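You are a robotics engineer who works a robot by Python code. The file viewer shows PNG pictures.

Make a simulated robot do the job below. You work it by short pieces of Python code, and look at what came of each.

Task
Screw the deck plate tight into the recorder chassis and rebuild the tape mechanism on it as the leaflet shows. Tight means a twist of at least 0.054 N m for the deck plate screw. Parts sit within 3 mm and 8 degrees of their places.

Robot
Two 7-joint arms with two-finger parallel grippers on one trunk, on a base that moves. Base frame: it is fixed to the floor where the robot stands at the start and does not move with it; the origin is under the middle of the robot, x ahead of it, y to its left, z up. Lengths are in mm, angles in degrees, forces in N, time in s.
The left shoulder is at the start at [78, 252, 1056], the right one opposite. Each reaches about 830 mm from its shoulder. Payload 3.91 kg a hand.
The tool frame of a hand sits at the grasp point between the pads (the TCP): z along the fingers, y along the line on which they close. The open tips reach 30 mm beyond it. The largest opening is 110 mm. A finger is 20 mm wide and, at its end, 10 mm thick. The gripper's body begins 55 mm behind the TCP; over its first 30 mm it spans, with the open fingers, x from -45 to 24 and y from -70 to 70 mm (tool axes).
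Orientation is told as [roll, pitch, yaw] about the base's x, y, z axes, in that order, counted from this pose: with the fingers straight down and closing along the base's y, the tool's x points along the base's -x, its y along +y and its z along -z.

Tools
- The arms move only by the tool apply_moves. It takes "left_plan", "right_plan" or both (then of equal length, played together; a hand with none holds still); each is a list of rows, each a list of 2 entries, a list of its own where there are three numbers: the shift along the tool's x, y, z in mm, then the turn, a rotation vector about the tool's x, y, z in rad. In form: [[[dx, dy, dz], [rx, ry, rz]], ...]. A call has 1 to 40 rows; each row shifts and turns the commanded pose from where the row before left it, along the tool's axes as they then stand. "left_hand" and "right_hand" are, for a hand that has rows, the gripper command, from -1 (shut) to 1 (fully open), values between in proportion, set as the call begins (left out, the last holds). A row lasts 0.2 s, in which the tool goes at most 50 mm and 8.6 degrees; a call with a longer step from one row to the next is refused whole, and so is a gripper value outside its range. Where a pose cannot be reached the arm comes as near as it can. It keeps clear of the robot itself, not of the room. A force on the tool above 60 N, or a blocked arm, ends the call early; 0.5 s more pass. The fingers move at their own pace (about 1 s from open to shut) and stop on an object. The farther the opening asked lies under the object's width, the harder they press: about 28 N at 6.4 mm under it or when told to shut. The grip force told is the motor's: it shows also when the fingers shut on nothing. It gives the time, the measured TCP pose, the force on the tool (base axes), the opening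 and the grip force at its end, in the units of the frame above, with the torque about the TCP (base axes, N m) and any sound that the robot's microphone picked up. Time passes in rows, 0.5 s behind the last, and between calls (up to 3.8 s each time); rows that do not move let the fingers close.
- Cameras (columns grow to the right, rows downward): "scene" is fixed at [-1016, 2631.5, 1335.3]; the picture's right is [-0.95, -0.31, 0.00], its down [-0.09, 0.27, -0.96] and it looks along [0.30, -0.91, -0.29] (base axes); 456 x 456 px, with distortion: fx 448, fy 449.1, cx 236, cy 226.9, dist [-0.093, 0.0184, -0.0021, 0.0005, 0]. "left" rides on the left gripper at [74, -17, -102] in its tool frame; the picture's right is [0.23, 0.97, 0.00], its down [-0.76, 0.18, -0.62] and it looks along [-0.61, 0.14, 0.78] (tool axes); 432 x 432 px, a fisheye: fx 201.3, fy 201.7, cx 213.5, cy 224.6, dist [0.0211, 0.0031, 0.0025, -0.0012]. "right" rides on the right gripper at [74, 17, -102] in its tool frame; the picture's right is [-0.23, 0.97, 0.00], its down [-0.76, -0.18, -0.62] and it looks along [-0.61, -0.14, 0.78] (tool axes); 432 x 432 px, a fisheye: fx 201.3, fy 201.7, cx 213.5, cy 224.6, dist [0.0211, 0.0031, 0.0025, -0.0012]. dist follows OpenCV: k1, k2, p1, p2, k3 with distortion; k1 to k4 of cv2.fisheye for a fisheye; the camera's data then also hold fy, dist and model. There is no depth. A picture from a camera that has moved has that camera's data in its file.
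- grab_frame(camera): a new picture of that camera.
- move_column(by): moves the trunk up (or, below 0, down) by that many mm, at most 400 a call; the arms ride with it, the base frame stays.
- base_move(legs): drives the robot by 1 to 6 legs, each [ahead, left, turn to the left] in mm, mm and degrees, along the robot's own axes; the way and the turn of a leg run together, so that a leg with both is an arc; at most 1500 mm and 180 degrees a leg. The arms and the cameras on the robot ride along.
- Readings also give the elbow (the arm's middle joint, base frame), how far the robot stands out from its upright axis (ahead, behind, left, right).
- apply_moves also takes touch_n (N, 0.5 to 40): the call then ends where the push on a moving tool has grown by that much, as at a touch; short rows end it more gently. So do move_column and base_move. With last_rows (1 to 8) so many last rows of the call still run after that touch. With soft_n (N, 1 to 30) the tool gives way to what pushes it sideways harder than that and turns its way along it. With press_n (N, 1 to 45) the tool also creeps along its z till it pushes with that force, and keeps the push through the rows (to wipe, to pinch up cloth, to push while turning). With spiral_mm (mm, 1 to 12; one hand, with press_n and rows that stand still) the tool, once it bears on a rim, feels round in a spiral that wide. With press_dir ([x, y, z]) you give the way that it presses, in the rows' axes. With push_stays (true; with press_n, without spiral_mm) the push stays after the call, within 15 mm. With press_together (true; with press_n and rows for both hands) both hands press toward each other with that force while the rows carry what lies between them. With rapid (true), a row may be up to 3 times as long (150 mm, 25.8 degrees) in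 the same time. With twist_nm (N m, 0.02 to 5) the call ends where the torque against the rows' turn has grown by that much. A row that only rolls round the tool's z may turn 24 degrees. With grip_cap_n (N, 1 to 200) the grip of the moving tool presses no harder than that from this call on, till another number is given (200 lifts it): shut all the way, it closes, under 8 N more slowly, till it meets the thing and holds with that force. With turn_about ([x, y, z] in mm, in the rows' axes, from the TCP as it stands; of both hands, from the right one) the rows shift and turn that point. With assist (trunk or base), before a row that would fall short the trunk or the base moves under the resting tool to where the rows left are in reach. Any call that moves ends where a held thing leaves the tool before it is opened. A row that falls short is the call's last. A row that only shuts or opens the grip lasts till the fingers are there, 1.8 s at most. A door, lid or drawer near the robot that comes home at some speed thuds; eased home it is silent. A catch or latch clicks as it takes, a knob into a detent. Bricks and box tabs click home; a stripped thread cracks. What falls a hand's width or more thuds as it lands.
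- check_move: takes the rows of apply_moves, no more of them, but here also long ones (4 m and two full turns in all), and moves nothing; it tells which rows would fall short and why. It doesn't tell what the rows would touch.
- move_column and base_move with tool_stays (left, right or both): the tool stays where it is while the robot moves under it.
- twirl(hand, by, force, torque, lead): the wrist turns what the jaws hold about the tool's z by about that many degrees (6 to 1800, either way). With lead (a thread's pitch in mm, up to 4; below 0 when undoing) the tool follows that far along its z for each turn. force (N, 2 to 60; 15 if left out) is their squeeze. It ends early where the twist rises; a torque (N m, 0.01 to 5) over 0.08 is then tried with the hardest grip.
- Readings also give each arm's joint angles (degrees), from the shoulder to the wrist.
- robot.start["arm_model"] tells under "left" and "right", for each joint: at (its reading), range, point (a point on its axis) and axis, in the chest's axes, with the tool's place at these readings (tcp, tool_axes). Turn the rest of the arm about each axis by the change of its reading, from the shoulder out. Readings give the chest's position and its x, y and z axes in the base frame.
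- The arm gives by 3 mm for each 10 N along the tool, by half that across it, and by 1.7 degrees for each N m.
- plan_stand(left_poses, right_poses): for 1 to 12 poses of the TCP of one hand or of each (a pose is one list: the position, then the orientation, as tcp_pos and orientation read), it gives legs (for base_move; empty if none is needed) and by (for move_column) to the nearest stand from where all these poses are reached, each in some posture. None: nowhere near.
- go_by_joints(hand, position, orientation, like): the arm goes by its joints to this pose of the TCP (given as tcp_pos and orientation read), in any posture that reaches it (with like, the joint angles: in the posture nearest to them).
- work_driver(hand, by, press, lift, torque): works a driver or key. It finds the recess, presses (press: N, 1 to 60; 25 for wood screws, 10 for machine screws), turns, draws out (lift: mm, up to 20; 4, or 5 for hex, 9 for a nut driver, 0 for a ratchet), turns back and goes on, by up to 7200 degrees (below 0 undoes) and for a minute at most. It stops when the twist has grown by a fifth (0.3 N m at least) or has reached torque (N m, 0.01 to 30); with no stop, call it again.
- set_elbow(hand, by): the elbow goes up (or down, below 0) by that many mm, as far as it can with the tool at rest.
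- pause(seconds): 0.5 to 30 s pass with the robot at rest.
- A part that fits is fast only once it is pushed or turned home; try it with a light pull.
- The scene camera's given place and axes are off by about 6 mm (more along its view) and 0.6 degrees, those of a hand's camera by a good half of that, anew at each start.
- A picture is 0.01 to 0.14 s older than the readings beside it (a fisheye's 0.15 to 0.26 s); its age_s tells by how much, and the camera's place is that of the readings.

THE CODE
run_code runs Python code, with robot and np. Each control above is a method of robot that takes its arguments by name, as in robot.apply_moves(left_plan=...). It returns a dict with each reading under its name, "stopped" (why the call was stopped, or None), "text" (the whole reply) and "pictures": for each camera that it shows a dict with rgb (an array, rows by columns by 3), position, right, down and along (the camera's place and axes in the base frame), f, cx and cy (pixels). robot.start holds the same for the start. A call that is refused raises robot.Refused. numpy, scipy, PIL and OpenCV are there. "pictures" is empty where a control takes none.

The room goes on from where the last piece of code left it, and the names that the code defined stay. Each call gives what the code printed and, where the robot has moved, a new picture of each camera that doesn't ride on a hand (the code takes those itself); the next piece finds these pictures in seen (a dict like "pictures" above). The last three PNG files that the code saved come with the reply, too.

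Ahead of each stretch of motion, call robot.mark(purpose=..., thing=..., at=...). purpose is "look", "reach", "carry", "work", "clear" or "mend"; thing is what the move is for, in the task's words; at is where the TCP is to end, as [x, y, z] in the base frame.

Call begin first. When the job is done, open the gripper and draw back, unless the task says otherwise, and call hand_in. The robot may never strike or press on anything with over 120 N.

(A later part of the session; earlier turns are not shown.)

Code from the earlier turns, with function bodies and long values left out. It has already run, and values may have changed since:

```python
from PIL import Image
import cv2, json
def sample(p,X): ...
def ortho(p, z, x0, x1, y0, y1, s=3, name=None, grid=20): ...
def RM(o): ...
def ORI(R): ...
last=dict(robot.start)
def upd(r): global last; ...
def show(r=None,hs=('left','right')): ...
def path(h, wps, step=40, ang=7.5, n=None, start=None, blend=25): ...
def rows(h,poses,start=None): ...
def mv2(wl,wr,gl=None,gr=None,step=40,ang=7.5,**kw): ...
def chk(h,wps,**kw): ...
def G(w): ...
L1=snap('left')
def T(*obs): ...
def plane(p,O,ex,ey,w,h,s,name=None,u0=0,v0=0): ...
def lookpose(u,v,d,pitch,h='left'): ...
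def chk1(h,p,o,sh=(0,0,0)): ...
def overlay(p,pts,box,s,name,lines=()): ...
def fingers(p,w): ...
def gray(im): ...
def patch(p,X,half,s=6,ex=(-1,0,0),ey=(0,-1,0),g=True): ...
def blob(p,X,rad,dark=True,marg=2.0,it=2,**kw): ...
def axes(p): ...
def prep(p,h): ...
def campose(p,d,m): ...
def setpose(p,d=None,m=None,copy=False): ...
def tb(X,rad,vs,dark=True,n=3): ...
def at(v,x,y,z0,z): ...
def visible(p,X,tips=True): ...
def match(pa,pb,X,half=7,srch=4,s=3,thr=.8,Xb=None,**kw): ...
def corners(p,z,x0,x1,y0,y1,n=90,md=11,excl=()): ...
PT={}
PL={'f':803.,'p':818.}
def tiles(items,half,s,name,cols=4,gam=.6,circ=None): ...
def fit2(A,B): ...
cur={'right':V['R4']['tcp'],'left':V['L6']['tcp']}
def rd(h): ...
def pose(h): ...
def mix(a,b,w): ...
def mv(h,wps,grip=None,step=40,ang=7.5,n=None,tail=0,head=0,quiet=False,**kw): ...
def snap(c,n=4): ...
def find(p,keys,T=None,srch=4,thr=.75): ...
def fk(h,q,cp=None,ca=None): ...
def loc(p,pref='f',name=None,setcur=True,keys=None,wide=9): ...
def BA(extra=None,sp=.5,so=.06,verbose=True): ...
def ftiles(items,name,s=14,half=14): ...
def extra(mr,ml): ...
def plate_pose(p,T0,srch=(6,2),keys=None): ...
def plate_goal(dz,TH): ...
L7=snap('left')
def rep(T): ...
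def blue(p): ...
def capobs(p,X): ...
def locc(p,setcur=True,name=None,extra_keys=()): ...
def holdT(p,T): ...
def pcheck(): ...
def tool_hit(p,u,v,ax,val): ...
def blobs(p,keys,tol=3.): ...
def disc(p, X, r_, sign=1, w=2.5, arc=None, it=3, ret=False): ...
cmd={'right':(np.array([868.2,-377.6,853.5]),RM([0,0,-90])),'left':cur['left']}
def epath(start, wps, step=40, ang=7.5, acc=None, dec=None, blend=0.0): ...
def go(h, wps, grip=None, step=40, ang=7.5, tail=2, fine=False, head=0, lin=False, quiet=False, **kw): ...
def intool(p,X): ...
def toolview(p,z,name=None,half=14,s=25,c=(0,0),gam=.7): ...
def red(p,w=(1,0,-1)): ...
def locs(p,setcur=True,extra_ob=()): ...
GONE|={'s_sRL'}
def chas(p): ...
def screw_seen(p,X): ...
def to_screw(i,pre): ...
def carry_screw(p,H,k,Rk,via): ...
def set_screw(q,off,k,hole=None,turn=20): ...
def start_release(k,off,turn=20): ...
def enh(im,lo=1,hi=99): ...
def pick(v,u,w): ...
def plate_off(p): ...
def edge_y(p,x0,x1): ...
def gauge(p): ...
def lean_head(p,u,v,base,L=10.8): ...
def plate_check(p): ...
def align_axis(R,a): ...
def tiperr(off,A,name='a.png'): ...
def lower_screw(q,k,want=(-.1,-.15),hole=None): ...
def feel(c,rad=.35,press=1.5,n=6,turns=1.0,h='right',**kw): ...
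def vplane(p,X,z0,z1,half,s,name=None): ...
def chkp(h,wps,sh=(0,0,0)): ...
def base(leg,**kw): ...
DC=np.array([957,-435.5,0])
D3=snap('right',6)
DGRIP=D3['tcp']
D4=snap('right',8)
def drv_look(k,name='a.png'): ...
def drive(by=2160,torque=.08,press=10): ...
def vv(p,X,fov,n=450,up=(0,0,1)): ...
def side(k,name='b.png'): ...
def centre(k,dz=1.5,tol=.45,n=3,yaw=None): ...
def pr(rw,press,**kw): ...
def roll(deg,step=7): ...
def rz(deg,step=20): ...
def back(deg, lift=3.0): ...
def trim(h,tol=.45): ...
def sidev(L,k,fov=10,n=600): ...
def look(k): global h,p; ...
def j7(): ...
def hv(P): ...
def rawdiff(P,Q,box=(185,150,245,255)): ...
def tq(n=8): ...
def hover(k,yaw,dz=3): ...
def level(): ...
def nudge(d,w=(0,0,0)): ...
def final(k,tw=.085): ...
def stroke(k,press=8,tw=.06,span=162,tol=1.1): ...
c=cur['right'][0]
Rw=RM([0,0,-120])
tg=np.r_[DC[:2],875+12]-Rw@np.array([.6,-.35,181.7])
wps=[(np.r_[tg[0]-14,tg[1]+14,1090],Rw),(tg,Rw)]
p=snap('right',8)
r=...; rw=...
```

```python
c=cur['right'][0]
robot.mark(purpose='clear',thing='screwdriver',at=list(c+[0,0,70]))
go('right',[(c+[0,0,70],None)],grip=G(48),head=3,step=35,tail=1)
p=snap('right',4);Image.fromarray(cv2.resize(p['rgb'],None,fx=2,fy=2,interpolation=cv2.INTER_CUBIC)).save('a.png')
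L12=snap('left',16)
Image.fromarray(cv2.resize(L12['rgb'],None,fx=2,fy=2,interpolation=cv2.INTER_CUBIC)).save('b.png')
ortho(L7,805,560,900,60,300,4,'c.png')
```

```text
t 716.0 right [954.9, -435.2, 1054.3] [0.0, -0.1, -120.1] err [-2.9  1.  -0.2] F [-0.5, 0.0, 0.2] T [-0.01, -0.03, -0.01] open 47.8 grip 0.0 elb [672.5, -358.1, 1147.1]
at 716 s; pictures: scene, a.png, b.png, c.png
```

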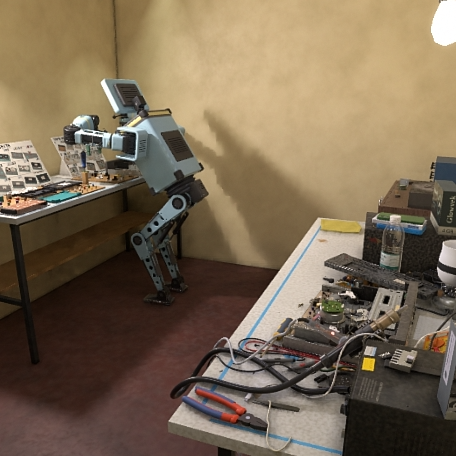

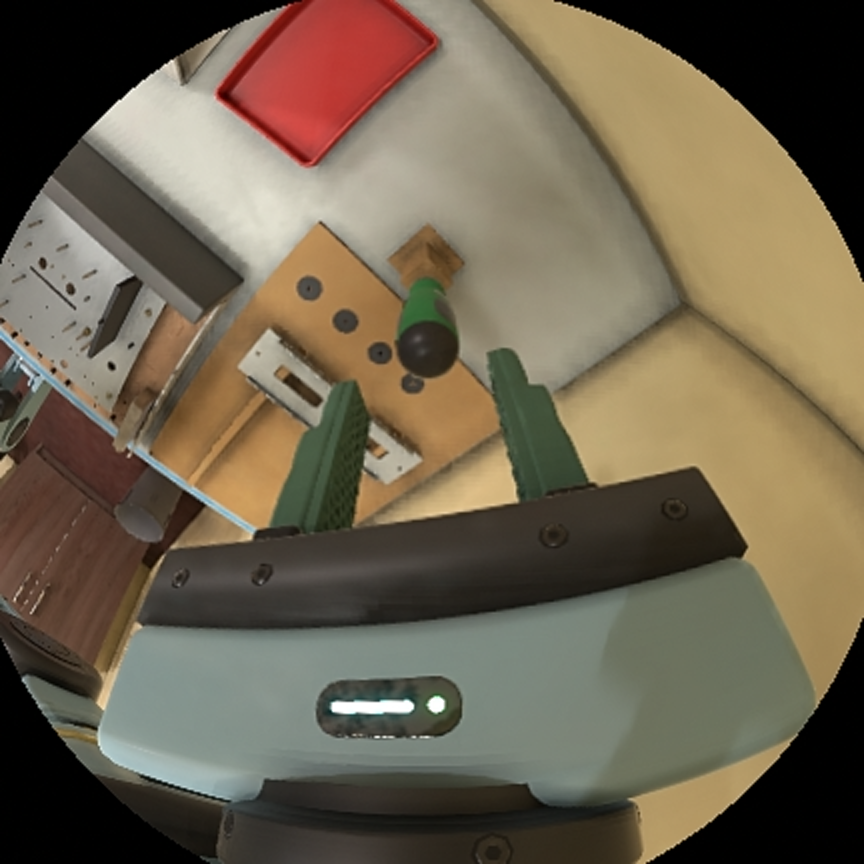

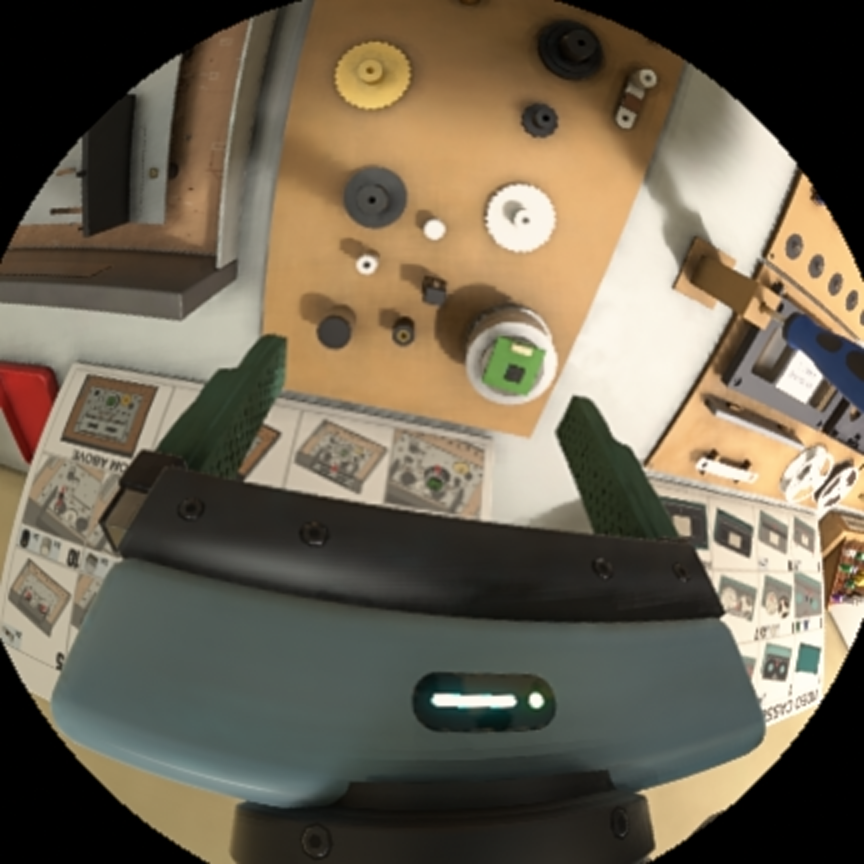

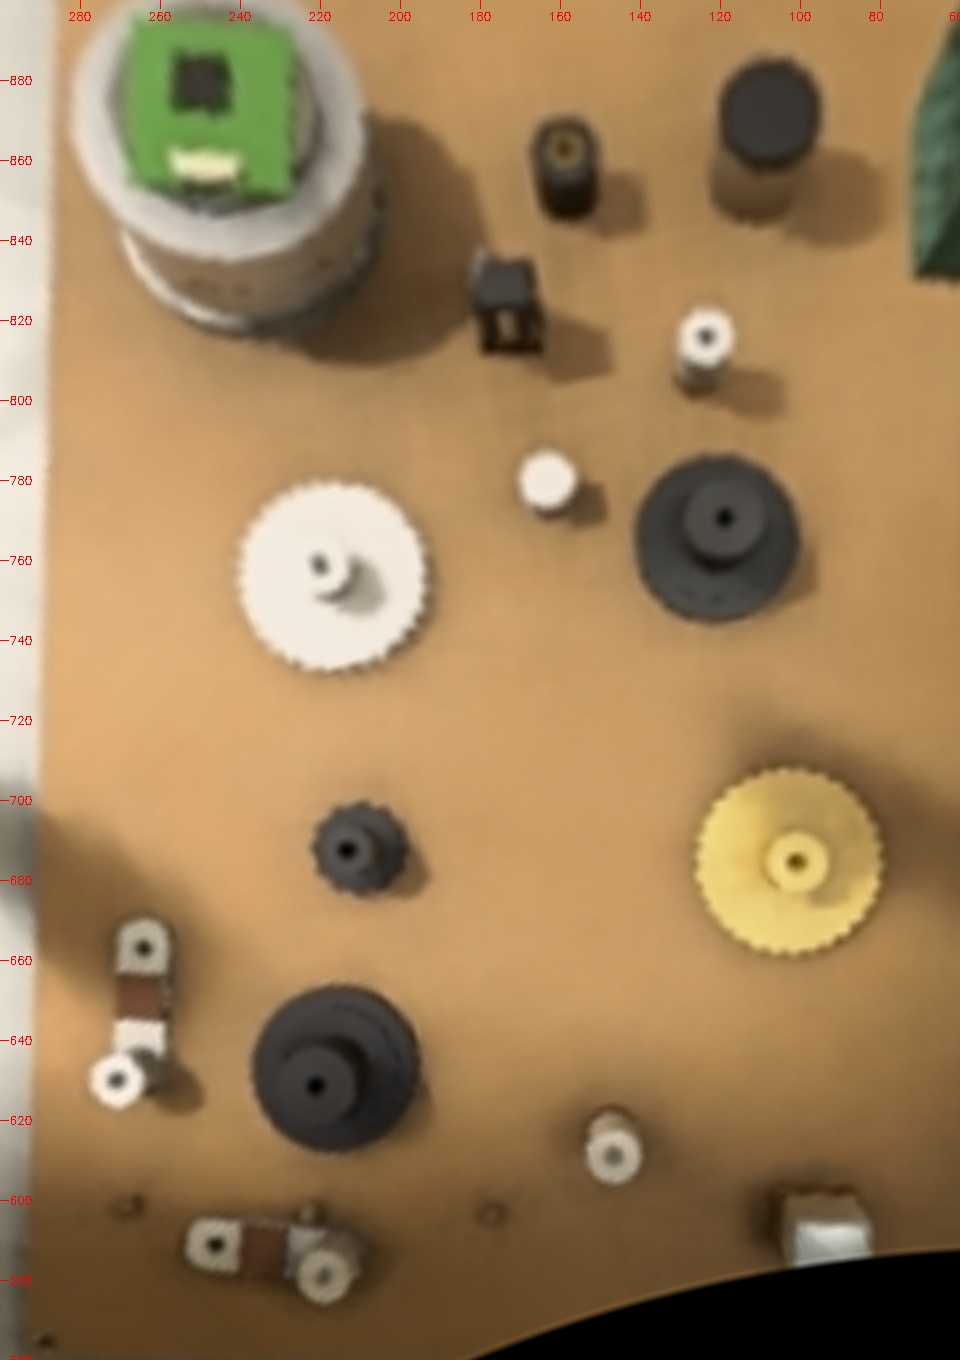

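```python
print(PL, {k:np.round(v,2).tolist() for k,v in PT.items()}, GONE)
for nm,f in (('R13','a.png'),('FRq','b.png'),('PC','c.png')):
    P=globals()[nm];locs(P,setcur=False)
    ortho(P,PL['s'],600,820,-290,-10,4.5,f)
```

```text
{'f': np.float64(808.7371104595893), 'p': np.float64(820.4045641182583), 'q': np.float64(828.6522886424074), 'c': np.float64(817.3038519576083), 's': np.float64(830.3705024862078), 'k': 807.5} {'f0': [644.31, -52.2, 808.74], 'f1': [727.16, -121.72, 808.74], 'f3': [686.23, -226.4, 808.74], 'f4': [730.89, -109.76, 808.74], 'f6': [795.82, -95.97, 808.74], 'f8': [741.54, -136.82, 808.74], 'f9': [769.16, -201.71, 808.74], 'f11': [623.06, -150.61, 808.74], 'f13': [761.97, -127.68, 808.74], 'f14': [685.84, -60.89, 808.74], 'f15': [764.71, -247.73, 808.74], 'f16': [735.33, -13.72, 808.74], 'f17': [686.32, -150.45, 808.74], 'f18': [621.48, -135.28, 808.74], 'f19': [758.61, -103.11, 808.74], 'f20': [701.48, -167.92, 808.74], 'f21': [630.35, -193.96, 808.74], 'f22': [685.08, -102.1, 808.74], 'f23': [655.32, -176.32, 808.74], 'f24': [767.68, -165.93, 808.74], 'f25': [788.81, -190.37, 808.74], 'f27': [749.53, -175.39, 808.74], 'f28': [653.39, -89.11, 808.74], 'f29': [749.07, -52.52, 808.74], 'f30': [642.69, -252.34, 808.74], 'f31': [691.44, -87.92, 808.74], 'f32': [636.36, -86.25, 808.74], 'f33': [612.36, -73.72, 808.74], 'f34': [725.93, -209.86, 808.74], 'f35': [663.32, -222.57, 808.74], 'f36': [640.03, -230.54, 808.74], 'f37': [737.49, -236.14, 808.74], 'f38': [635.2, -181.52, 808.74], 'f39': [622.82, -78.54, 808.74], 'f40': [719.71, -22.67, 808.74], 'f42': [718.0, -163.39, 808.74], 'f43': [748.28, -114.02, 808.74], 'f44': [780.95, -167.13, 808.74], 'f45': [718.45, -132.83, 808.74], 'f46': [627.14, -237.64, 808.74], 'f47': [687.29, -125.69, 808.74],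 'f49': [712.19, -38.17, 808.74], 'f50': [698.71, -38.28, 808.74], 'f51': [709.35, -121.45, 808.74], 'f52': [744.13, -86.53, 808.74], 'f53': [714.51, -211.91, 808.74], 'f55': [656.8, -204.26, 808.74], 'f56': [727.05, -38.78, 808.74], 'f58': [643.06, -146.47, 808.74], 'f59': [789.28, -239.92, 808.74], 'f61': [704.01, -200.01, 808.74], 'f64': [646.61, -132.44, 808.74], 'f65': [740.21, -149.03, 808.74], 'f66': [698.13, -50.92, 808.74], 'f67': [698.65, -245.41, 808.74], 'f69': [762.16, -211.02, 808.74], 'f70': [740.08, -201.5, 808.74], 'f72': [659.74, -154.97, 808.74], 'f73': [725.37, -183.12, 808.74], 'f74': [783.19, -156.27, 808.74], 'f75': [696.55, -105.84, 808.74], 'f76': [643.02, -240.56, 808.74], 'f79': [779.03, -244.39, 808.74], 'f80': [753.89, -66.56, 808.74], 'f83': [678.97, -285.27, 808.74], 'f85': [716.8, -231.77, 808.74], 'f86': [798.47, -162.3, 808.74], 'f88': [732.69, -70.83, 808.74], 'f89': [648.32, -63.58, 808.74], 'p_sFL': [576.04, -359.91, 820.4], 'p_sRL': [705.86, -362.55, 820.4], 'p_sFR': [571.17, -600.67, 820.4], 'p_lL': [620.95, -360.91, 820.4], 'p_b1': [563.62, -381.68, 820.4], 'p_b2': [633.53, -383.19, 820.4], 'p_b3': [660.02, -457.86, 820.4], 'p_b4': [658.95, -505.87, 820.4], 'p_b5': [562.68, -528.04, 820.4], 'p_b6': [611.47, -589.33, 820.4], 'p_e1': [629.03, -404.2, 820.4], 'p_e2': [628.87, -414.37, 820.4], 'p_d1': [615.63, -481.19, 820.4], 'p_d2': [586.03, -460.42, 820.4], 'p_d3': [585.21, -500.39, 820.4], 'p_a1': [590.59, -530.7, 820.4], 'p_a2': [590.35, -543.0, 820.4], 'p_m1': [569.95, -561.53, 820.4], 'p_m2': [569.47, -575.65, 820.4], 'qFR': [623.53, -265.94, 828.65], 'qRR': [753.27, -268.67, 828.65], 'qRL': [758.25, -28.51, 828.65], 'qFL': [628.47, -25.84, 828.65], 'c2': [582.08, -37.55, 817.3], 'c3': [576.29, -63.83, 817.3], 'c4': [570.4, -90.13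, 817.3], 'c5': [577.36, -116.71, 817.3], 'c6': [577.46, -143.1, 817.3], 'c7': [568.54, -169.34, 817.3], 'c8': [568.05, -195.71, 817.3], 'c9': [589.41, -222.58, 817.3], 'c10': [580.88, -248.77, 817.3], 'c11': [570.72, -274.91, 817.3], 'fb2': [621.85, 4.67, 808.74], 'fb3': [605.02, 8.23, 808.74], 'fb5': [754.46, 2.68, 808.74], 'fb7': [742.34, 6.35, 808.74], 'fb8': [638.97, 1.57, 808.74], 'fb10': [666.55, -0.95, 808.74], 'fb11': [690.52, 0.13, 808.74], 'fb12': [786.76, -7.07, 808.74], 'fb14': [761.07, 7.64, 808.74], 'fb18': [702.85, 3.41, 808.74], 'fb23': [583.73, -104.33, 808.74], 'fb28': [609.22, -282.99, 808.74], 'fb29': [583.84, -282.7, 808.74], 'fb30': [588.68, -183.75, 808.74], 'fb32': [575.68, -219.9, 808.74], 'fb34': [606.6, -257.55, 808.74], 'fb37': [600.84, -116.15, 808.74], 'fb40': [603.97, -192.22, 808.74], 'fb41': [592.71, -175.82, 808.74], 'fb42': [603.55, -238.9, 808.74], 'fb43': [567.8, -206.58, 808.74], 's_sFL': [628.68, -25.6, 830.37], 's_sRL': [758.18, -28.25, 830.4], 's_sFR': [623.68, -266.11, 830.37], 's_lL': [673.28, -26.53, 830.4], 's_b1': [616.24, -47.43, 830.37], 's_b2': [686.2, -48.99, 830.37], 's_b3': [712.49, -123.46, 830.37], 's_b4': [711.56, -171.56, 830.37], 's_b5': [615.19, -193.74, 830.37], 's_b6': [663.98, -254.75, 830.37], 's_e1': [681.77, -69.9, 830.37], 's_e2': [681.46, -79.91, 830.37], 's_d1': [668.12, -146.74, 830.37], 's_d2': [638.62, -126.13, 830.37], 's_d3': [637.78, -166.19, 830.37], 's_a1': [643.12, -196.44, 830.37], 's_a2': [642.86, -208.34, 830.37], 's_m1': [622.48, -226.95, 830.37], 's_m2': [622.09, -240.93, 830.37], 's_sRR': [754.06, -268.81, 830.37], 'k0': [867.8, -379.2, 807.5], 'k1': [866.95, -424.2, 807.5], 'k2': [866.1, -469.2, 807.5], 'k3': [865.25, -514.2, 807.5], 'g0': [603.17, 7.17, 808.74], 'g1': [771.17, -10.17, 808.74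], 'g2': [637.17, -1.17, 808.74], 'g3': [756.5, 2.5, 808.74], 'g4': [622.17, 4.83, 808.74], 'g5': [788.17, -6.5, 808.74], 'g6': [734.5, -15.5, 808.74], 'g7': [779.5, -19.17, 808.74], 'g8': [742.17, 4.5, 808.74], 'g9': [690.17, -0.83, 808.74], 'g10': [666.83, -1.17, 808.74], 'g11': [680.83, -6.17, 808.74], 'g12': [618.83, -4.83, 808.74], 'g13': [690.17, -19.5, 808.74], 'g14': [695.83, -7.17, 808.74], 'g15': [755.17, -21.5, 808.74], 'g16': [655.5, -7.5, 808.74], 'g17': [780.83, -10.5, 808.74], 'g18': [606.83, -13.83, 808.74], 'g19': [703.83, 2.5, 808.74], 'g20': [612.17, 7.83, 808.74], 'g21': [788.83, -15.17, 808.74], 'gr0': [790.17, -296.17, 808.74], 'gr1': [761.5, -286.83, 808.74], 'gr2': [749.17, -298.5, 808.74], 'gr3': [677.83, -290.5, 808.74], 'gr4': [733.83, -284.83, 808.74], 'gr5': [698.17, -293.83, 808.74], 'gr6': [663.83, -307.17, 808.74], 'gr7': [677.5, -300.17, 808.74], 'gr8': [780.17, -307.5, 808.74], 'gr9': [736.5, -301.83, 808.74], 'gr10': [713.17, -288.17, 808.74], 'gr11': [687.17, -293.83, 808.74], 'gr12': [795.83, -301.83, 808.74], 'gr13': [758.83, -300.83, 808.74]} {'s_sRR', 's_sFL', 's_sRL', 's_sFR'}
loc 22 med 0.17 d [ 0.22 -0.34 -0.24 -0.02  0.02 -0.02] tcp [ 745.69 -185.32  938.38] [ -0.11  -0.1  -40.11]
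loc 20 med 0.18 d [ 0.53  0.18 -0.52 -0.04  0.02  0.09] tcp [ 622.78 -266.39  874.91] [  0.27  -0.06 -30.23]
loc 25 med 0.21 d [-0.58  0.33 -0.57 -0.05  0.02  0.03] tcp [ 694.88 -125.03  884.93] [ 1.600e-01 -3.000e-02 -9.105e+01]
at 716 s; pictures: a.png, b.png, c.png
```

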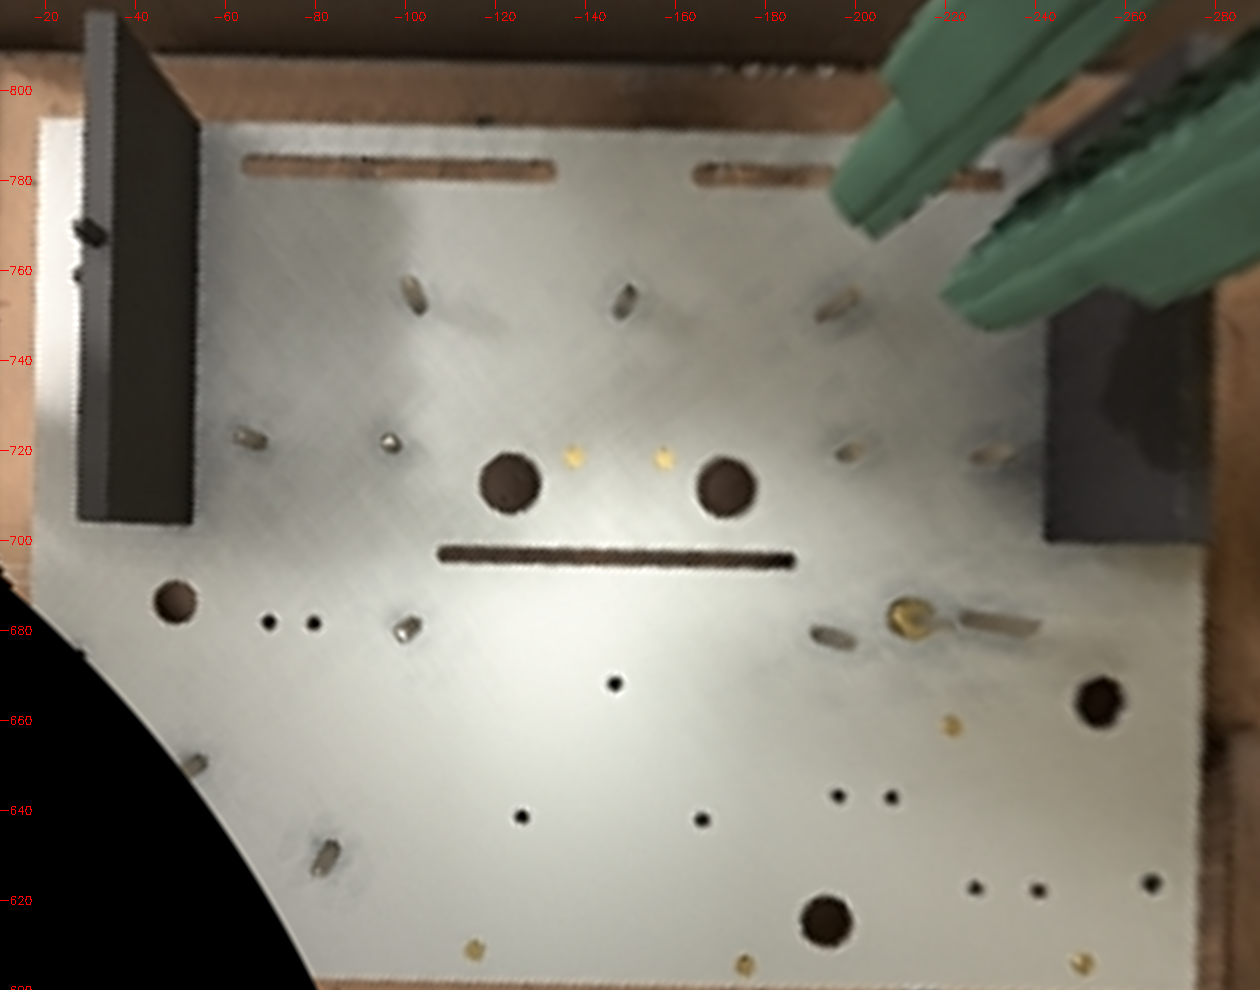

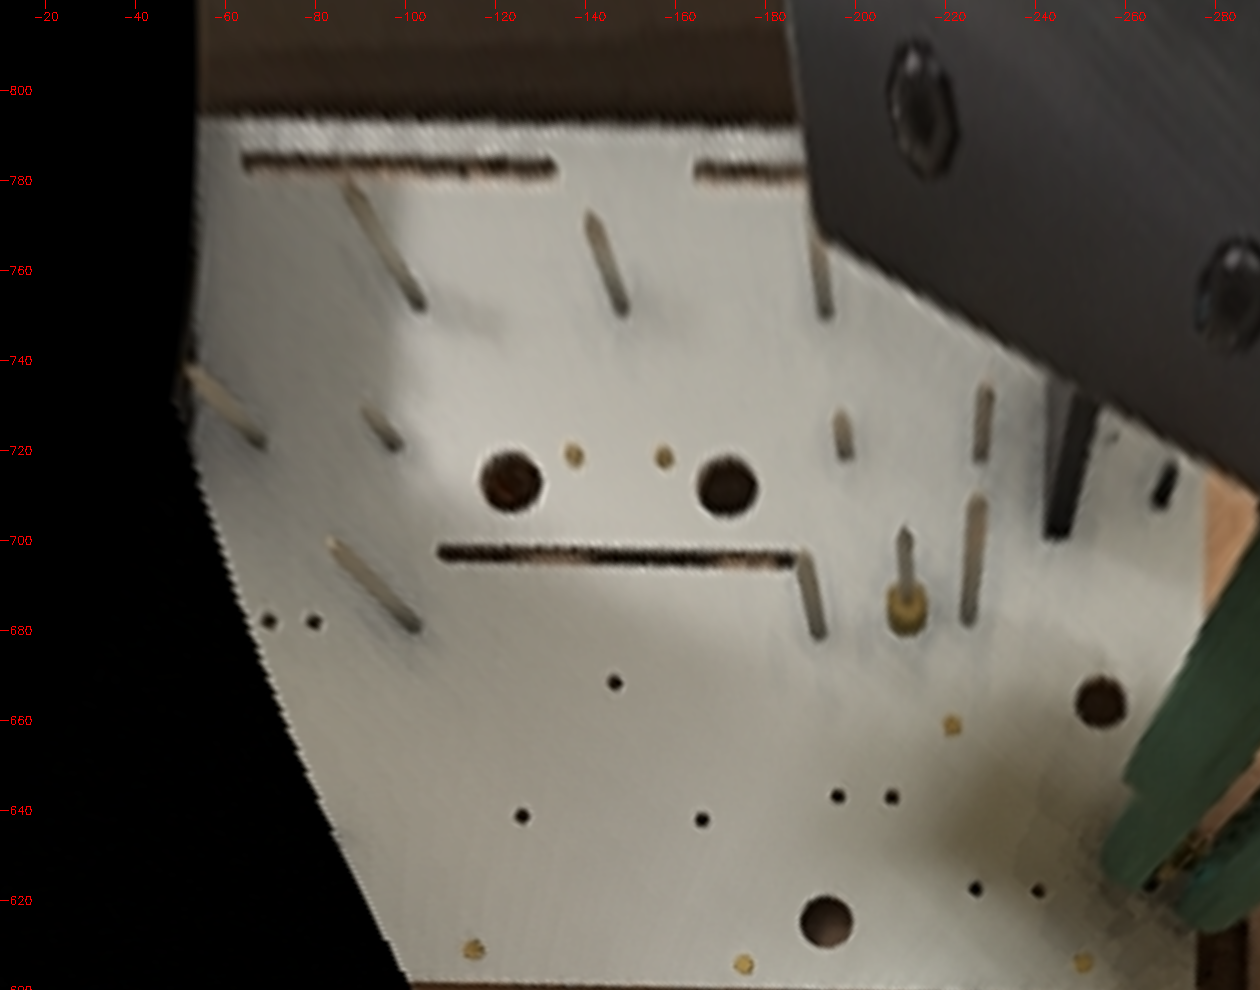

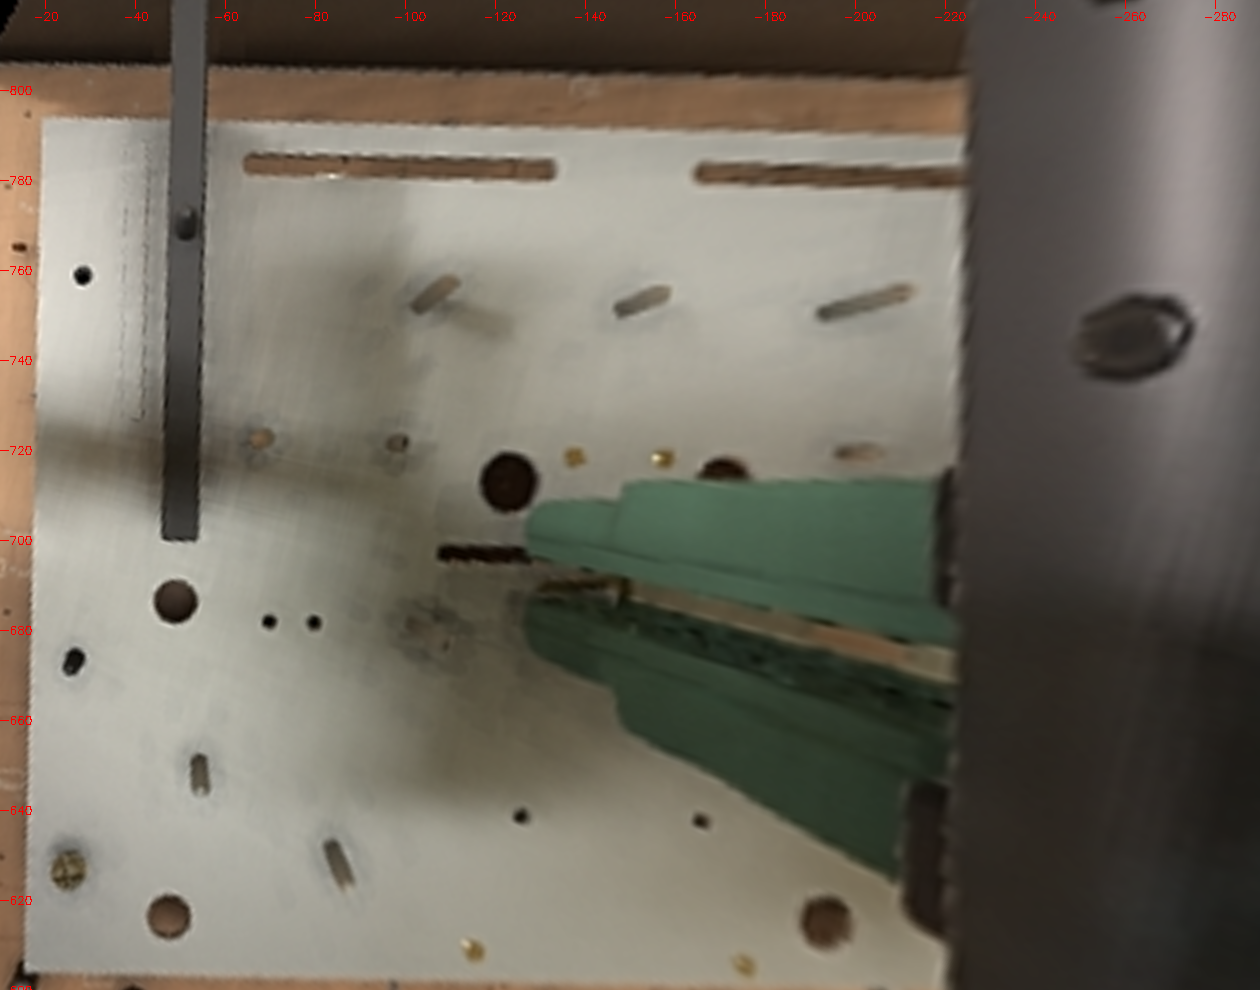

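```python
PIN={'reelL':[752.0,-103.1,18.5],'idler':[750.9,-148.4,15.5],'reelR':[750.0,-193.1,18.5],'levLo':[722.0,-67.8,14],'levLi':[721.3,-97.6,7.5],'levRi':[719.3,-197.6,7.5],'levRo':[718.7,-227.8,14],
'rolL':[680.9,-101.8,20.5],'rolR':[678.9,-191.8,20.5],'caps':[682.7,-211.3,21],'pinch':[682.2,-225.1,28],'pinion':[650.7,-54.2,12],'yellow':[631.6,-83.8,15]}
VW={}
for nm in ['R12','R13','FRq','PC','R18','R19','R22','q','q2','q3','M0','PA','PB','W0','W2','W4','W5']:
    P=globals()[nm]
    import io,contextlib
    with contextlib.redirect_stdout(io.StringIO()):locs(P,setcur=False)
    VW[nm]=P
def pinview(P,X,hw=5,z0=-3,z1=32,s=8):
    d=np.array(X[:2])-P['position'][:2];d/=np.linalg.norm(d);e=np.r_[d[1],-d[0],0]
    u=np.arange(-hw*s,hw*s+1)/s;z=z1-np.arange((z1-z0)*s)/s
    Q=np.r_[X[:2],PL['s']]+u[None,:,None]*e+z[:,None,None]*np.array([0,0,1.])
    return sample(P,Q),e
def pinsheet(keys,names,name):
    rowsi=[]
    for k in keys:
        ims=[]
        for nm in names:
            im,e=pinview(VW[nm],PIN[k]);im=im.copy()
            if im.max()>0:im=enh(im).copy()
            m=im.shape[1]//2;cv2.line(im,(m,0),(m,12),(255,0,0),1);cv2.line(im,(m,im.shape[0]-12),(m,im.shape[0]),(255,0,0),1)
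            for zz in (0,PIN[k][2]):
                y=int((32-zz)*8);cv2.line(im,(0,y),(10,y),(255,0,0),1)
            cv2.putText(im,nm,(0,10),0,.35,(0,0,255),1);ims.append(im)
        rowsi.append(np.hstack(ims))
    Image.fromarray(np.vstack(rowsi)).save(name)
K=list(PIN)
import warnings;warnings.filterwarnings('ignore')
pinsheet(K[:4],list(VW),'a.png');pinsheet(K[4:9],list(VW),'b.png');pinsheet(K[9:],list(VW),'c.png')
```

```text
at 716 s; pictures: a.png, b.png, c.png
```

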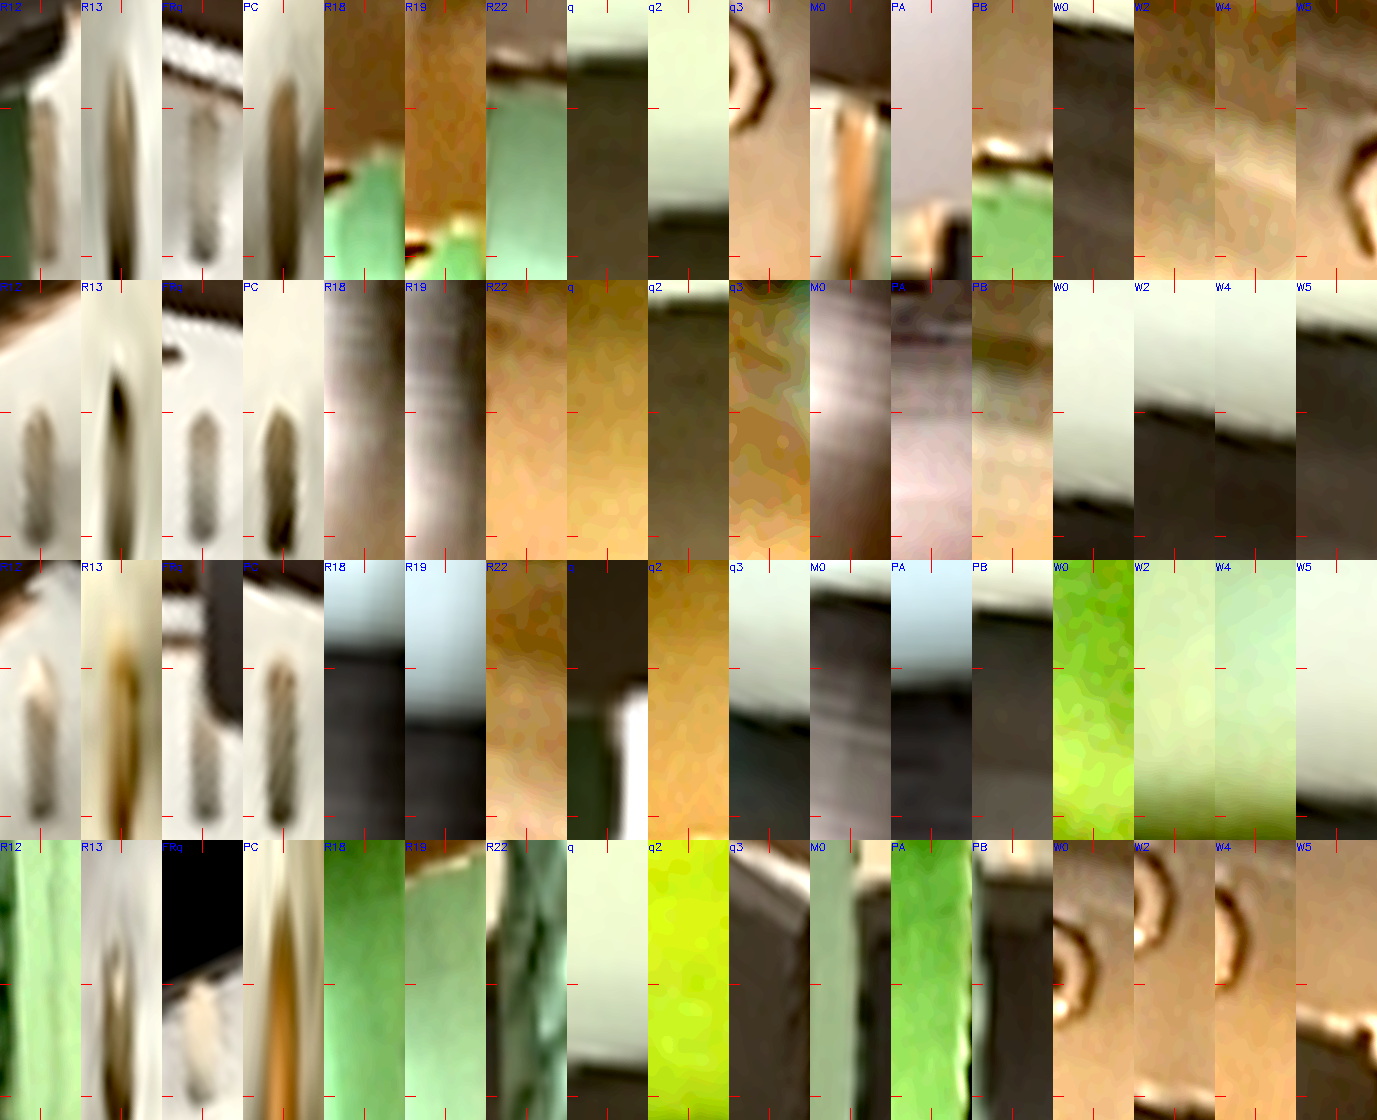

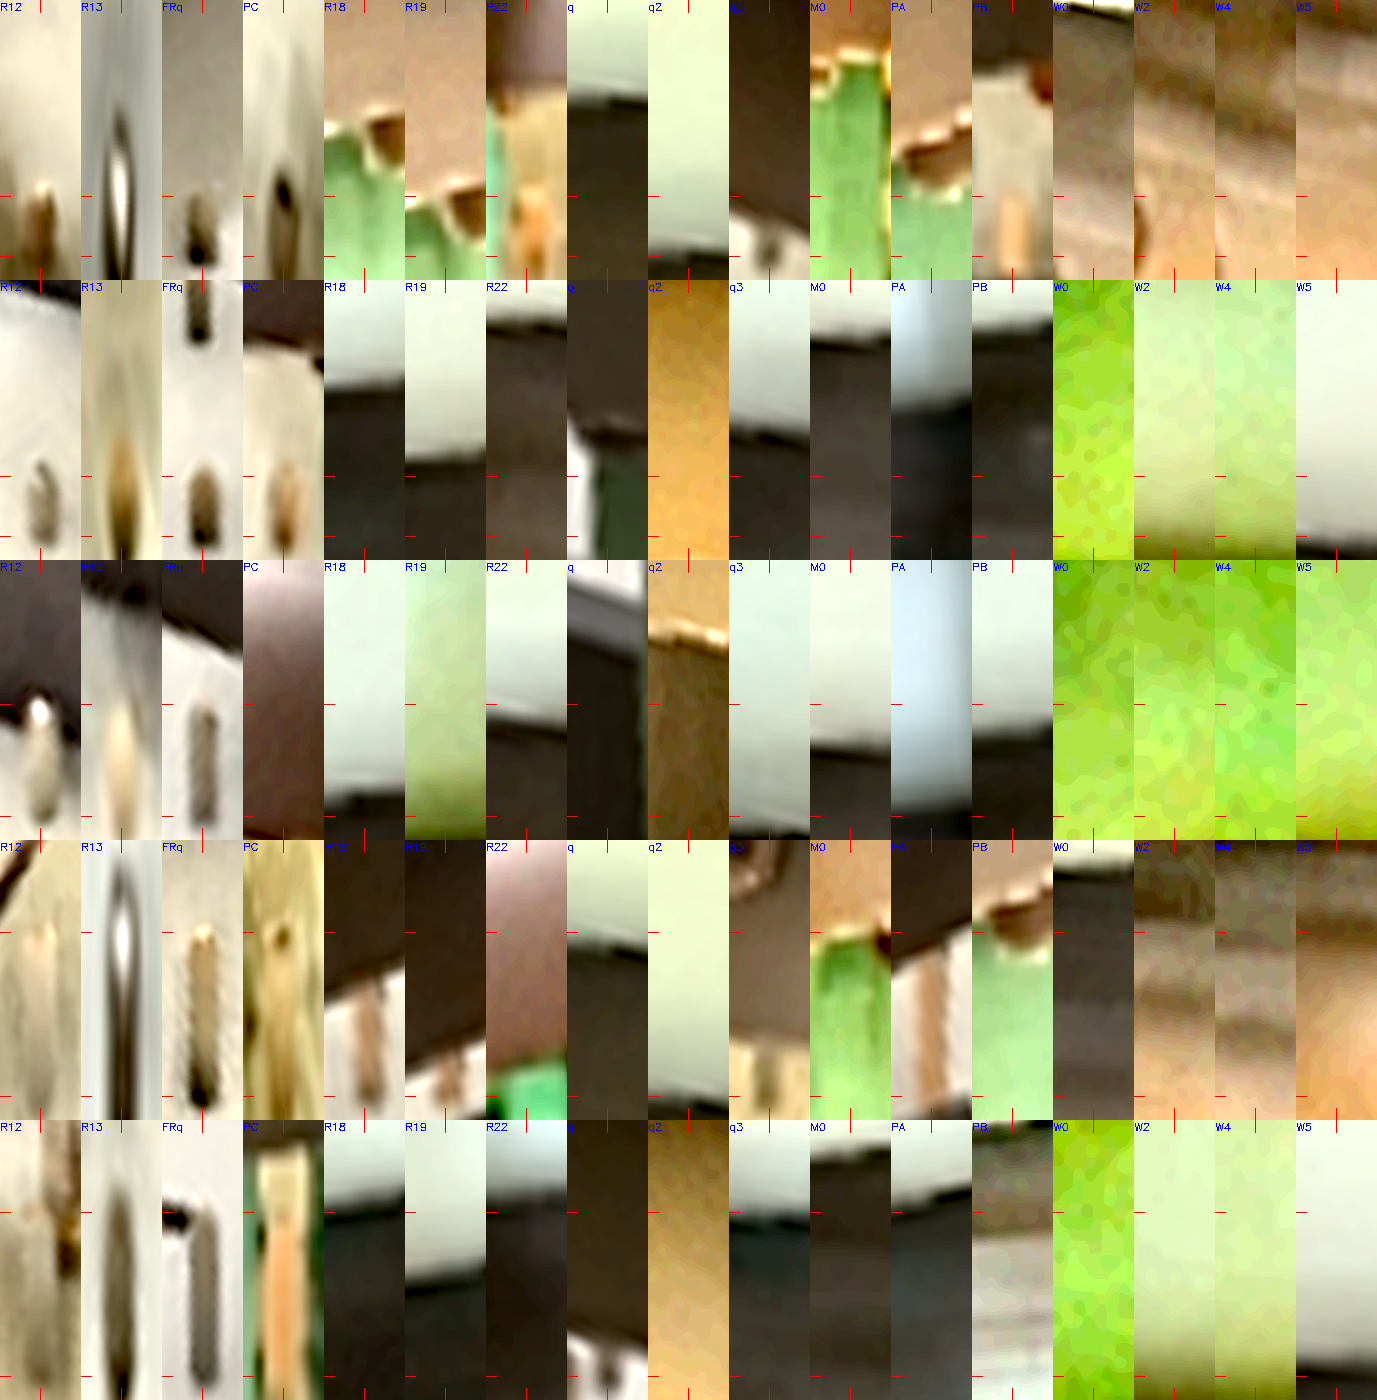

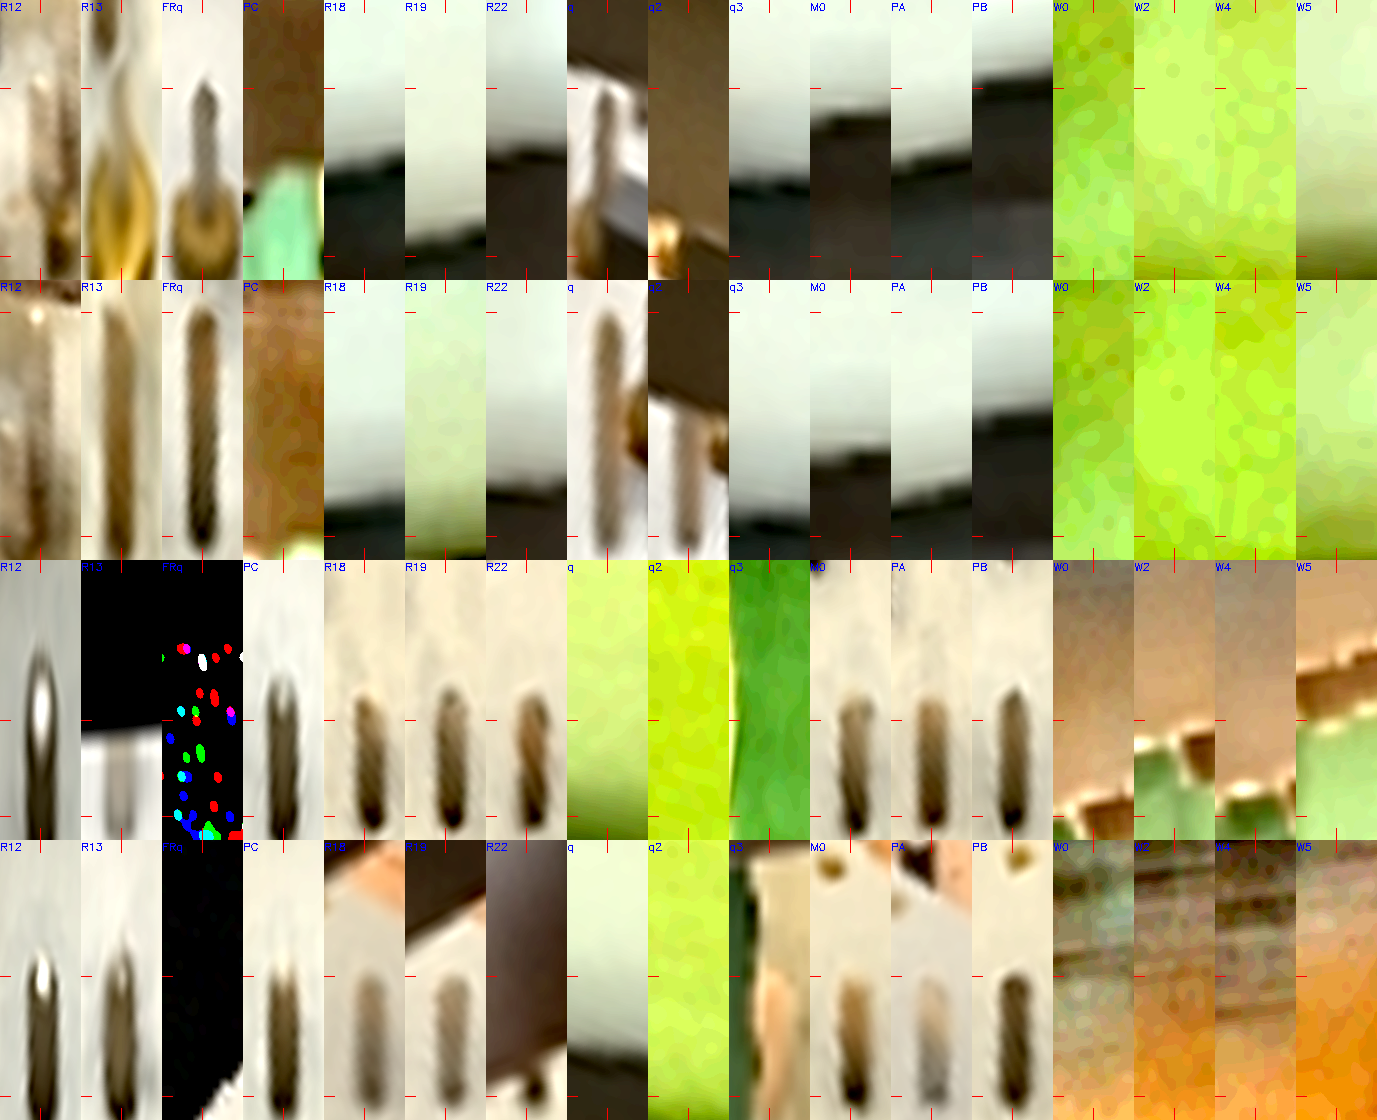

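```python
O2=np.mean([PT[k][:2] for k in ('s_sFL','s_sRL','s_sFR','s_sRR')],0);th=np.radians(-1.2);R2d=np.array([[np.cos(th),-np.sin(th)],[np.sin(th),np.cos(th)]])
print(O2)
for k in PIN:print(k,(R2d.T@(np.array(PIN[k][:2])-O2)).round(2))
for k in PT:
    if k.startswith('s_'):print(k,(R2d.T@(PT[k][:2]-O2)).round(2))
ortho(L12,805,640,900,70,300,4.5,'a.png');ortho(L1,805,560,900,70,300,4,'b.png')
```

```text
[ 691.15188028 -147.19239664]
reelL [59.91 45.36]
idler [5.976e+01 4.000e-02]
reelR [ 59.8  -44.67]
levLo [29.18 80.02]
levLi [29.1  50.21]
levRi [ 29.2  -49.81]
levRo [ 29.23 -80.01]
rolL [-11.2   45.17]
rolR [-11.32 -44.85]
caps [ -7.11 -64.27]
pinch [ -7.32 -78.08]
pinion [-42.39  92.12]
yellow [-60.87  62.13]
s_sFL [-65.01 120.26]
s_sRL [ 64.53 120.32]
s_sFR [ -64.96 -120.3 ]
s_lL [-20.39 120.26]
s_b1 [-76.99  98.17]
s_b2 [-7.01 98.07]
s_b3 [20.83 24.17]
s_b4 [ 20.92 -23.93]
s_b5 [-74.97 -48.12]
s_b6 [ -24.91 -108.11]
s_e1 [-10.99  77.08]
s_e2 [-11.1   67.07]
s_d1 [-23.03  -0.03]
s_d2 [-52.96  19.96]
s_d3 [-52.96 -20.11]
s_a1 [-46.99 -50.24]
s_a2 [-47.   -62.15]
s_m1 [-66.99 -81.18]
s_m2 [-67.09 -95.17]
s_sRR [  65.45 -120.27]
at 716 s; pictures: a.png, b.png
```

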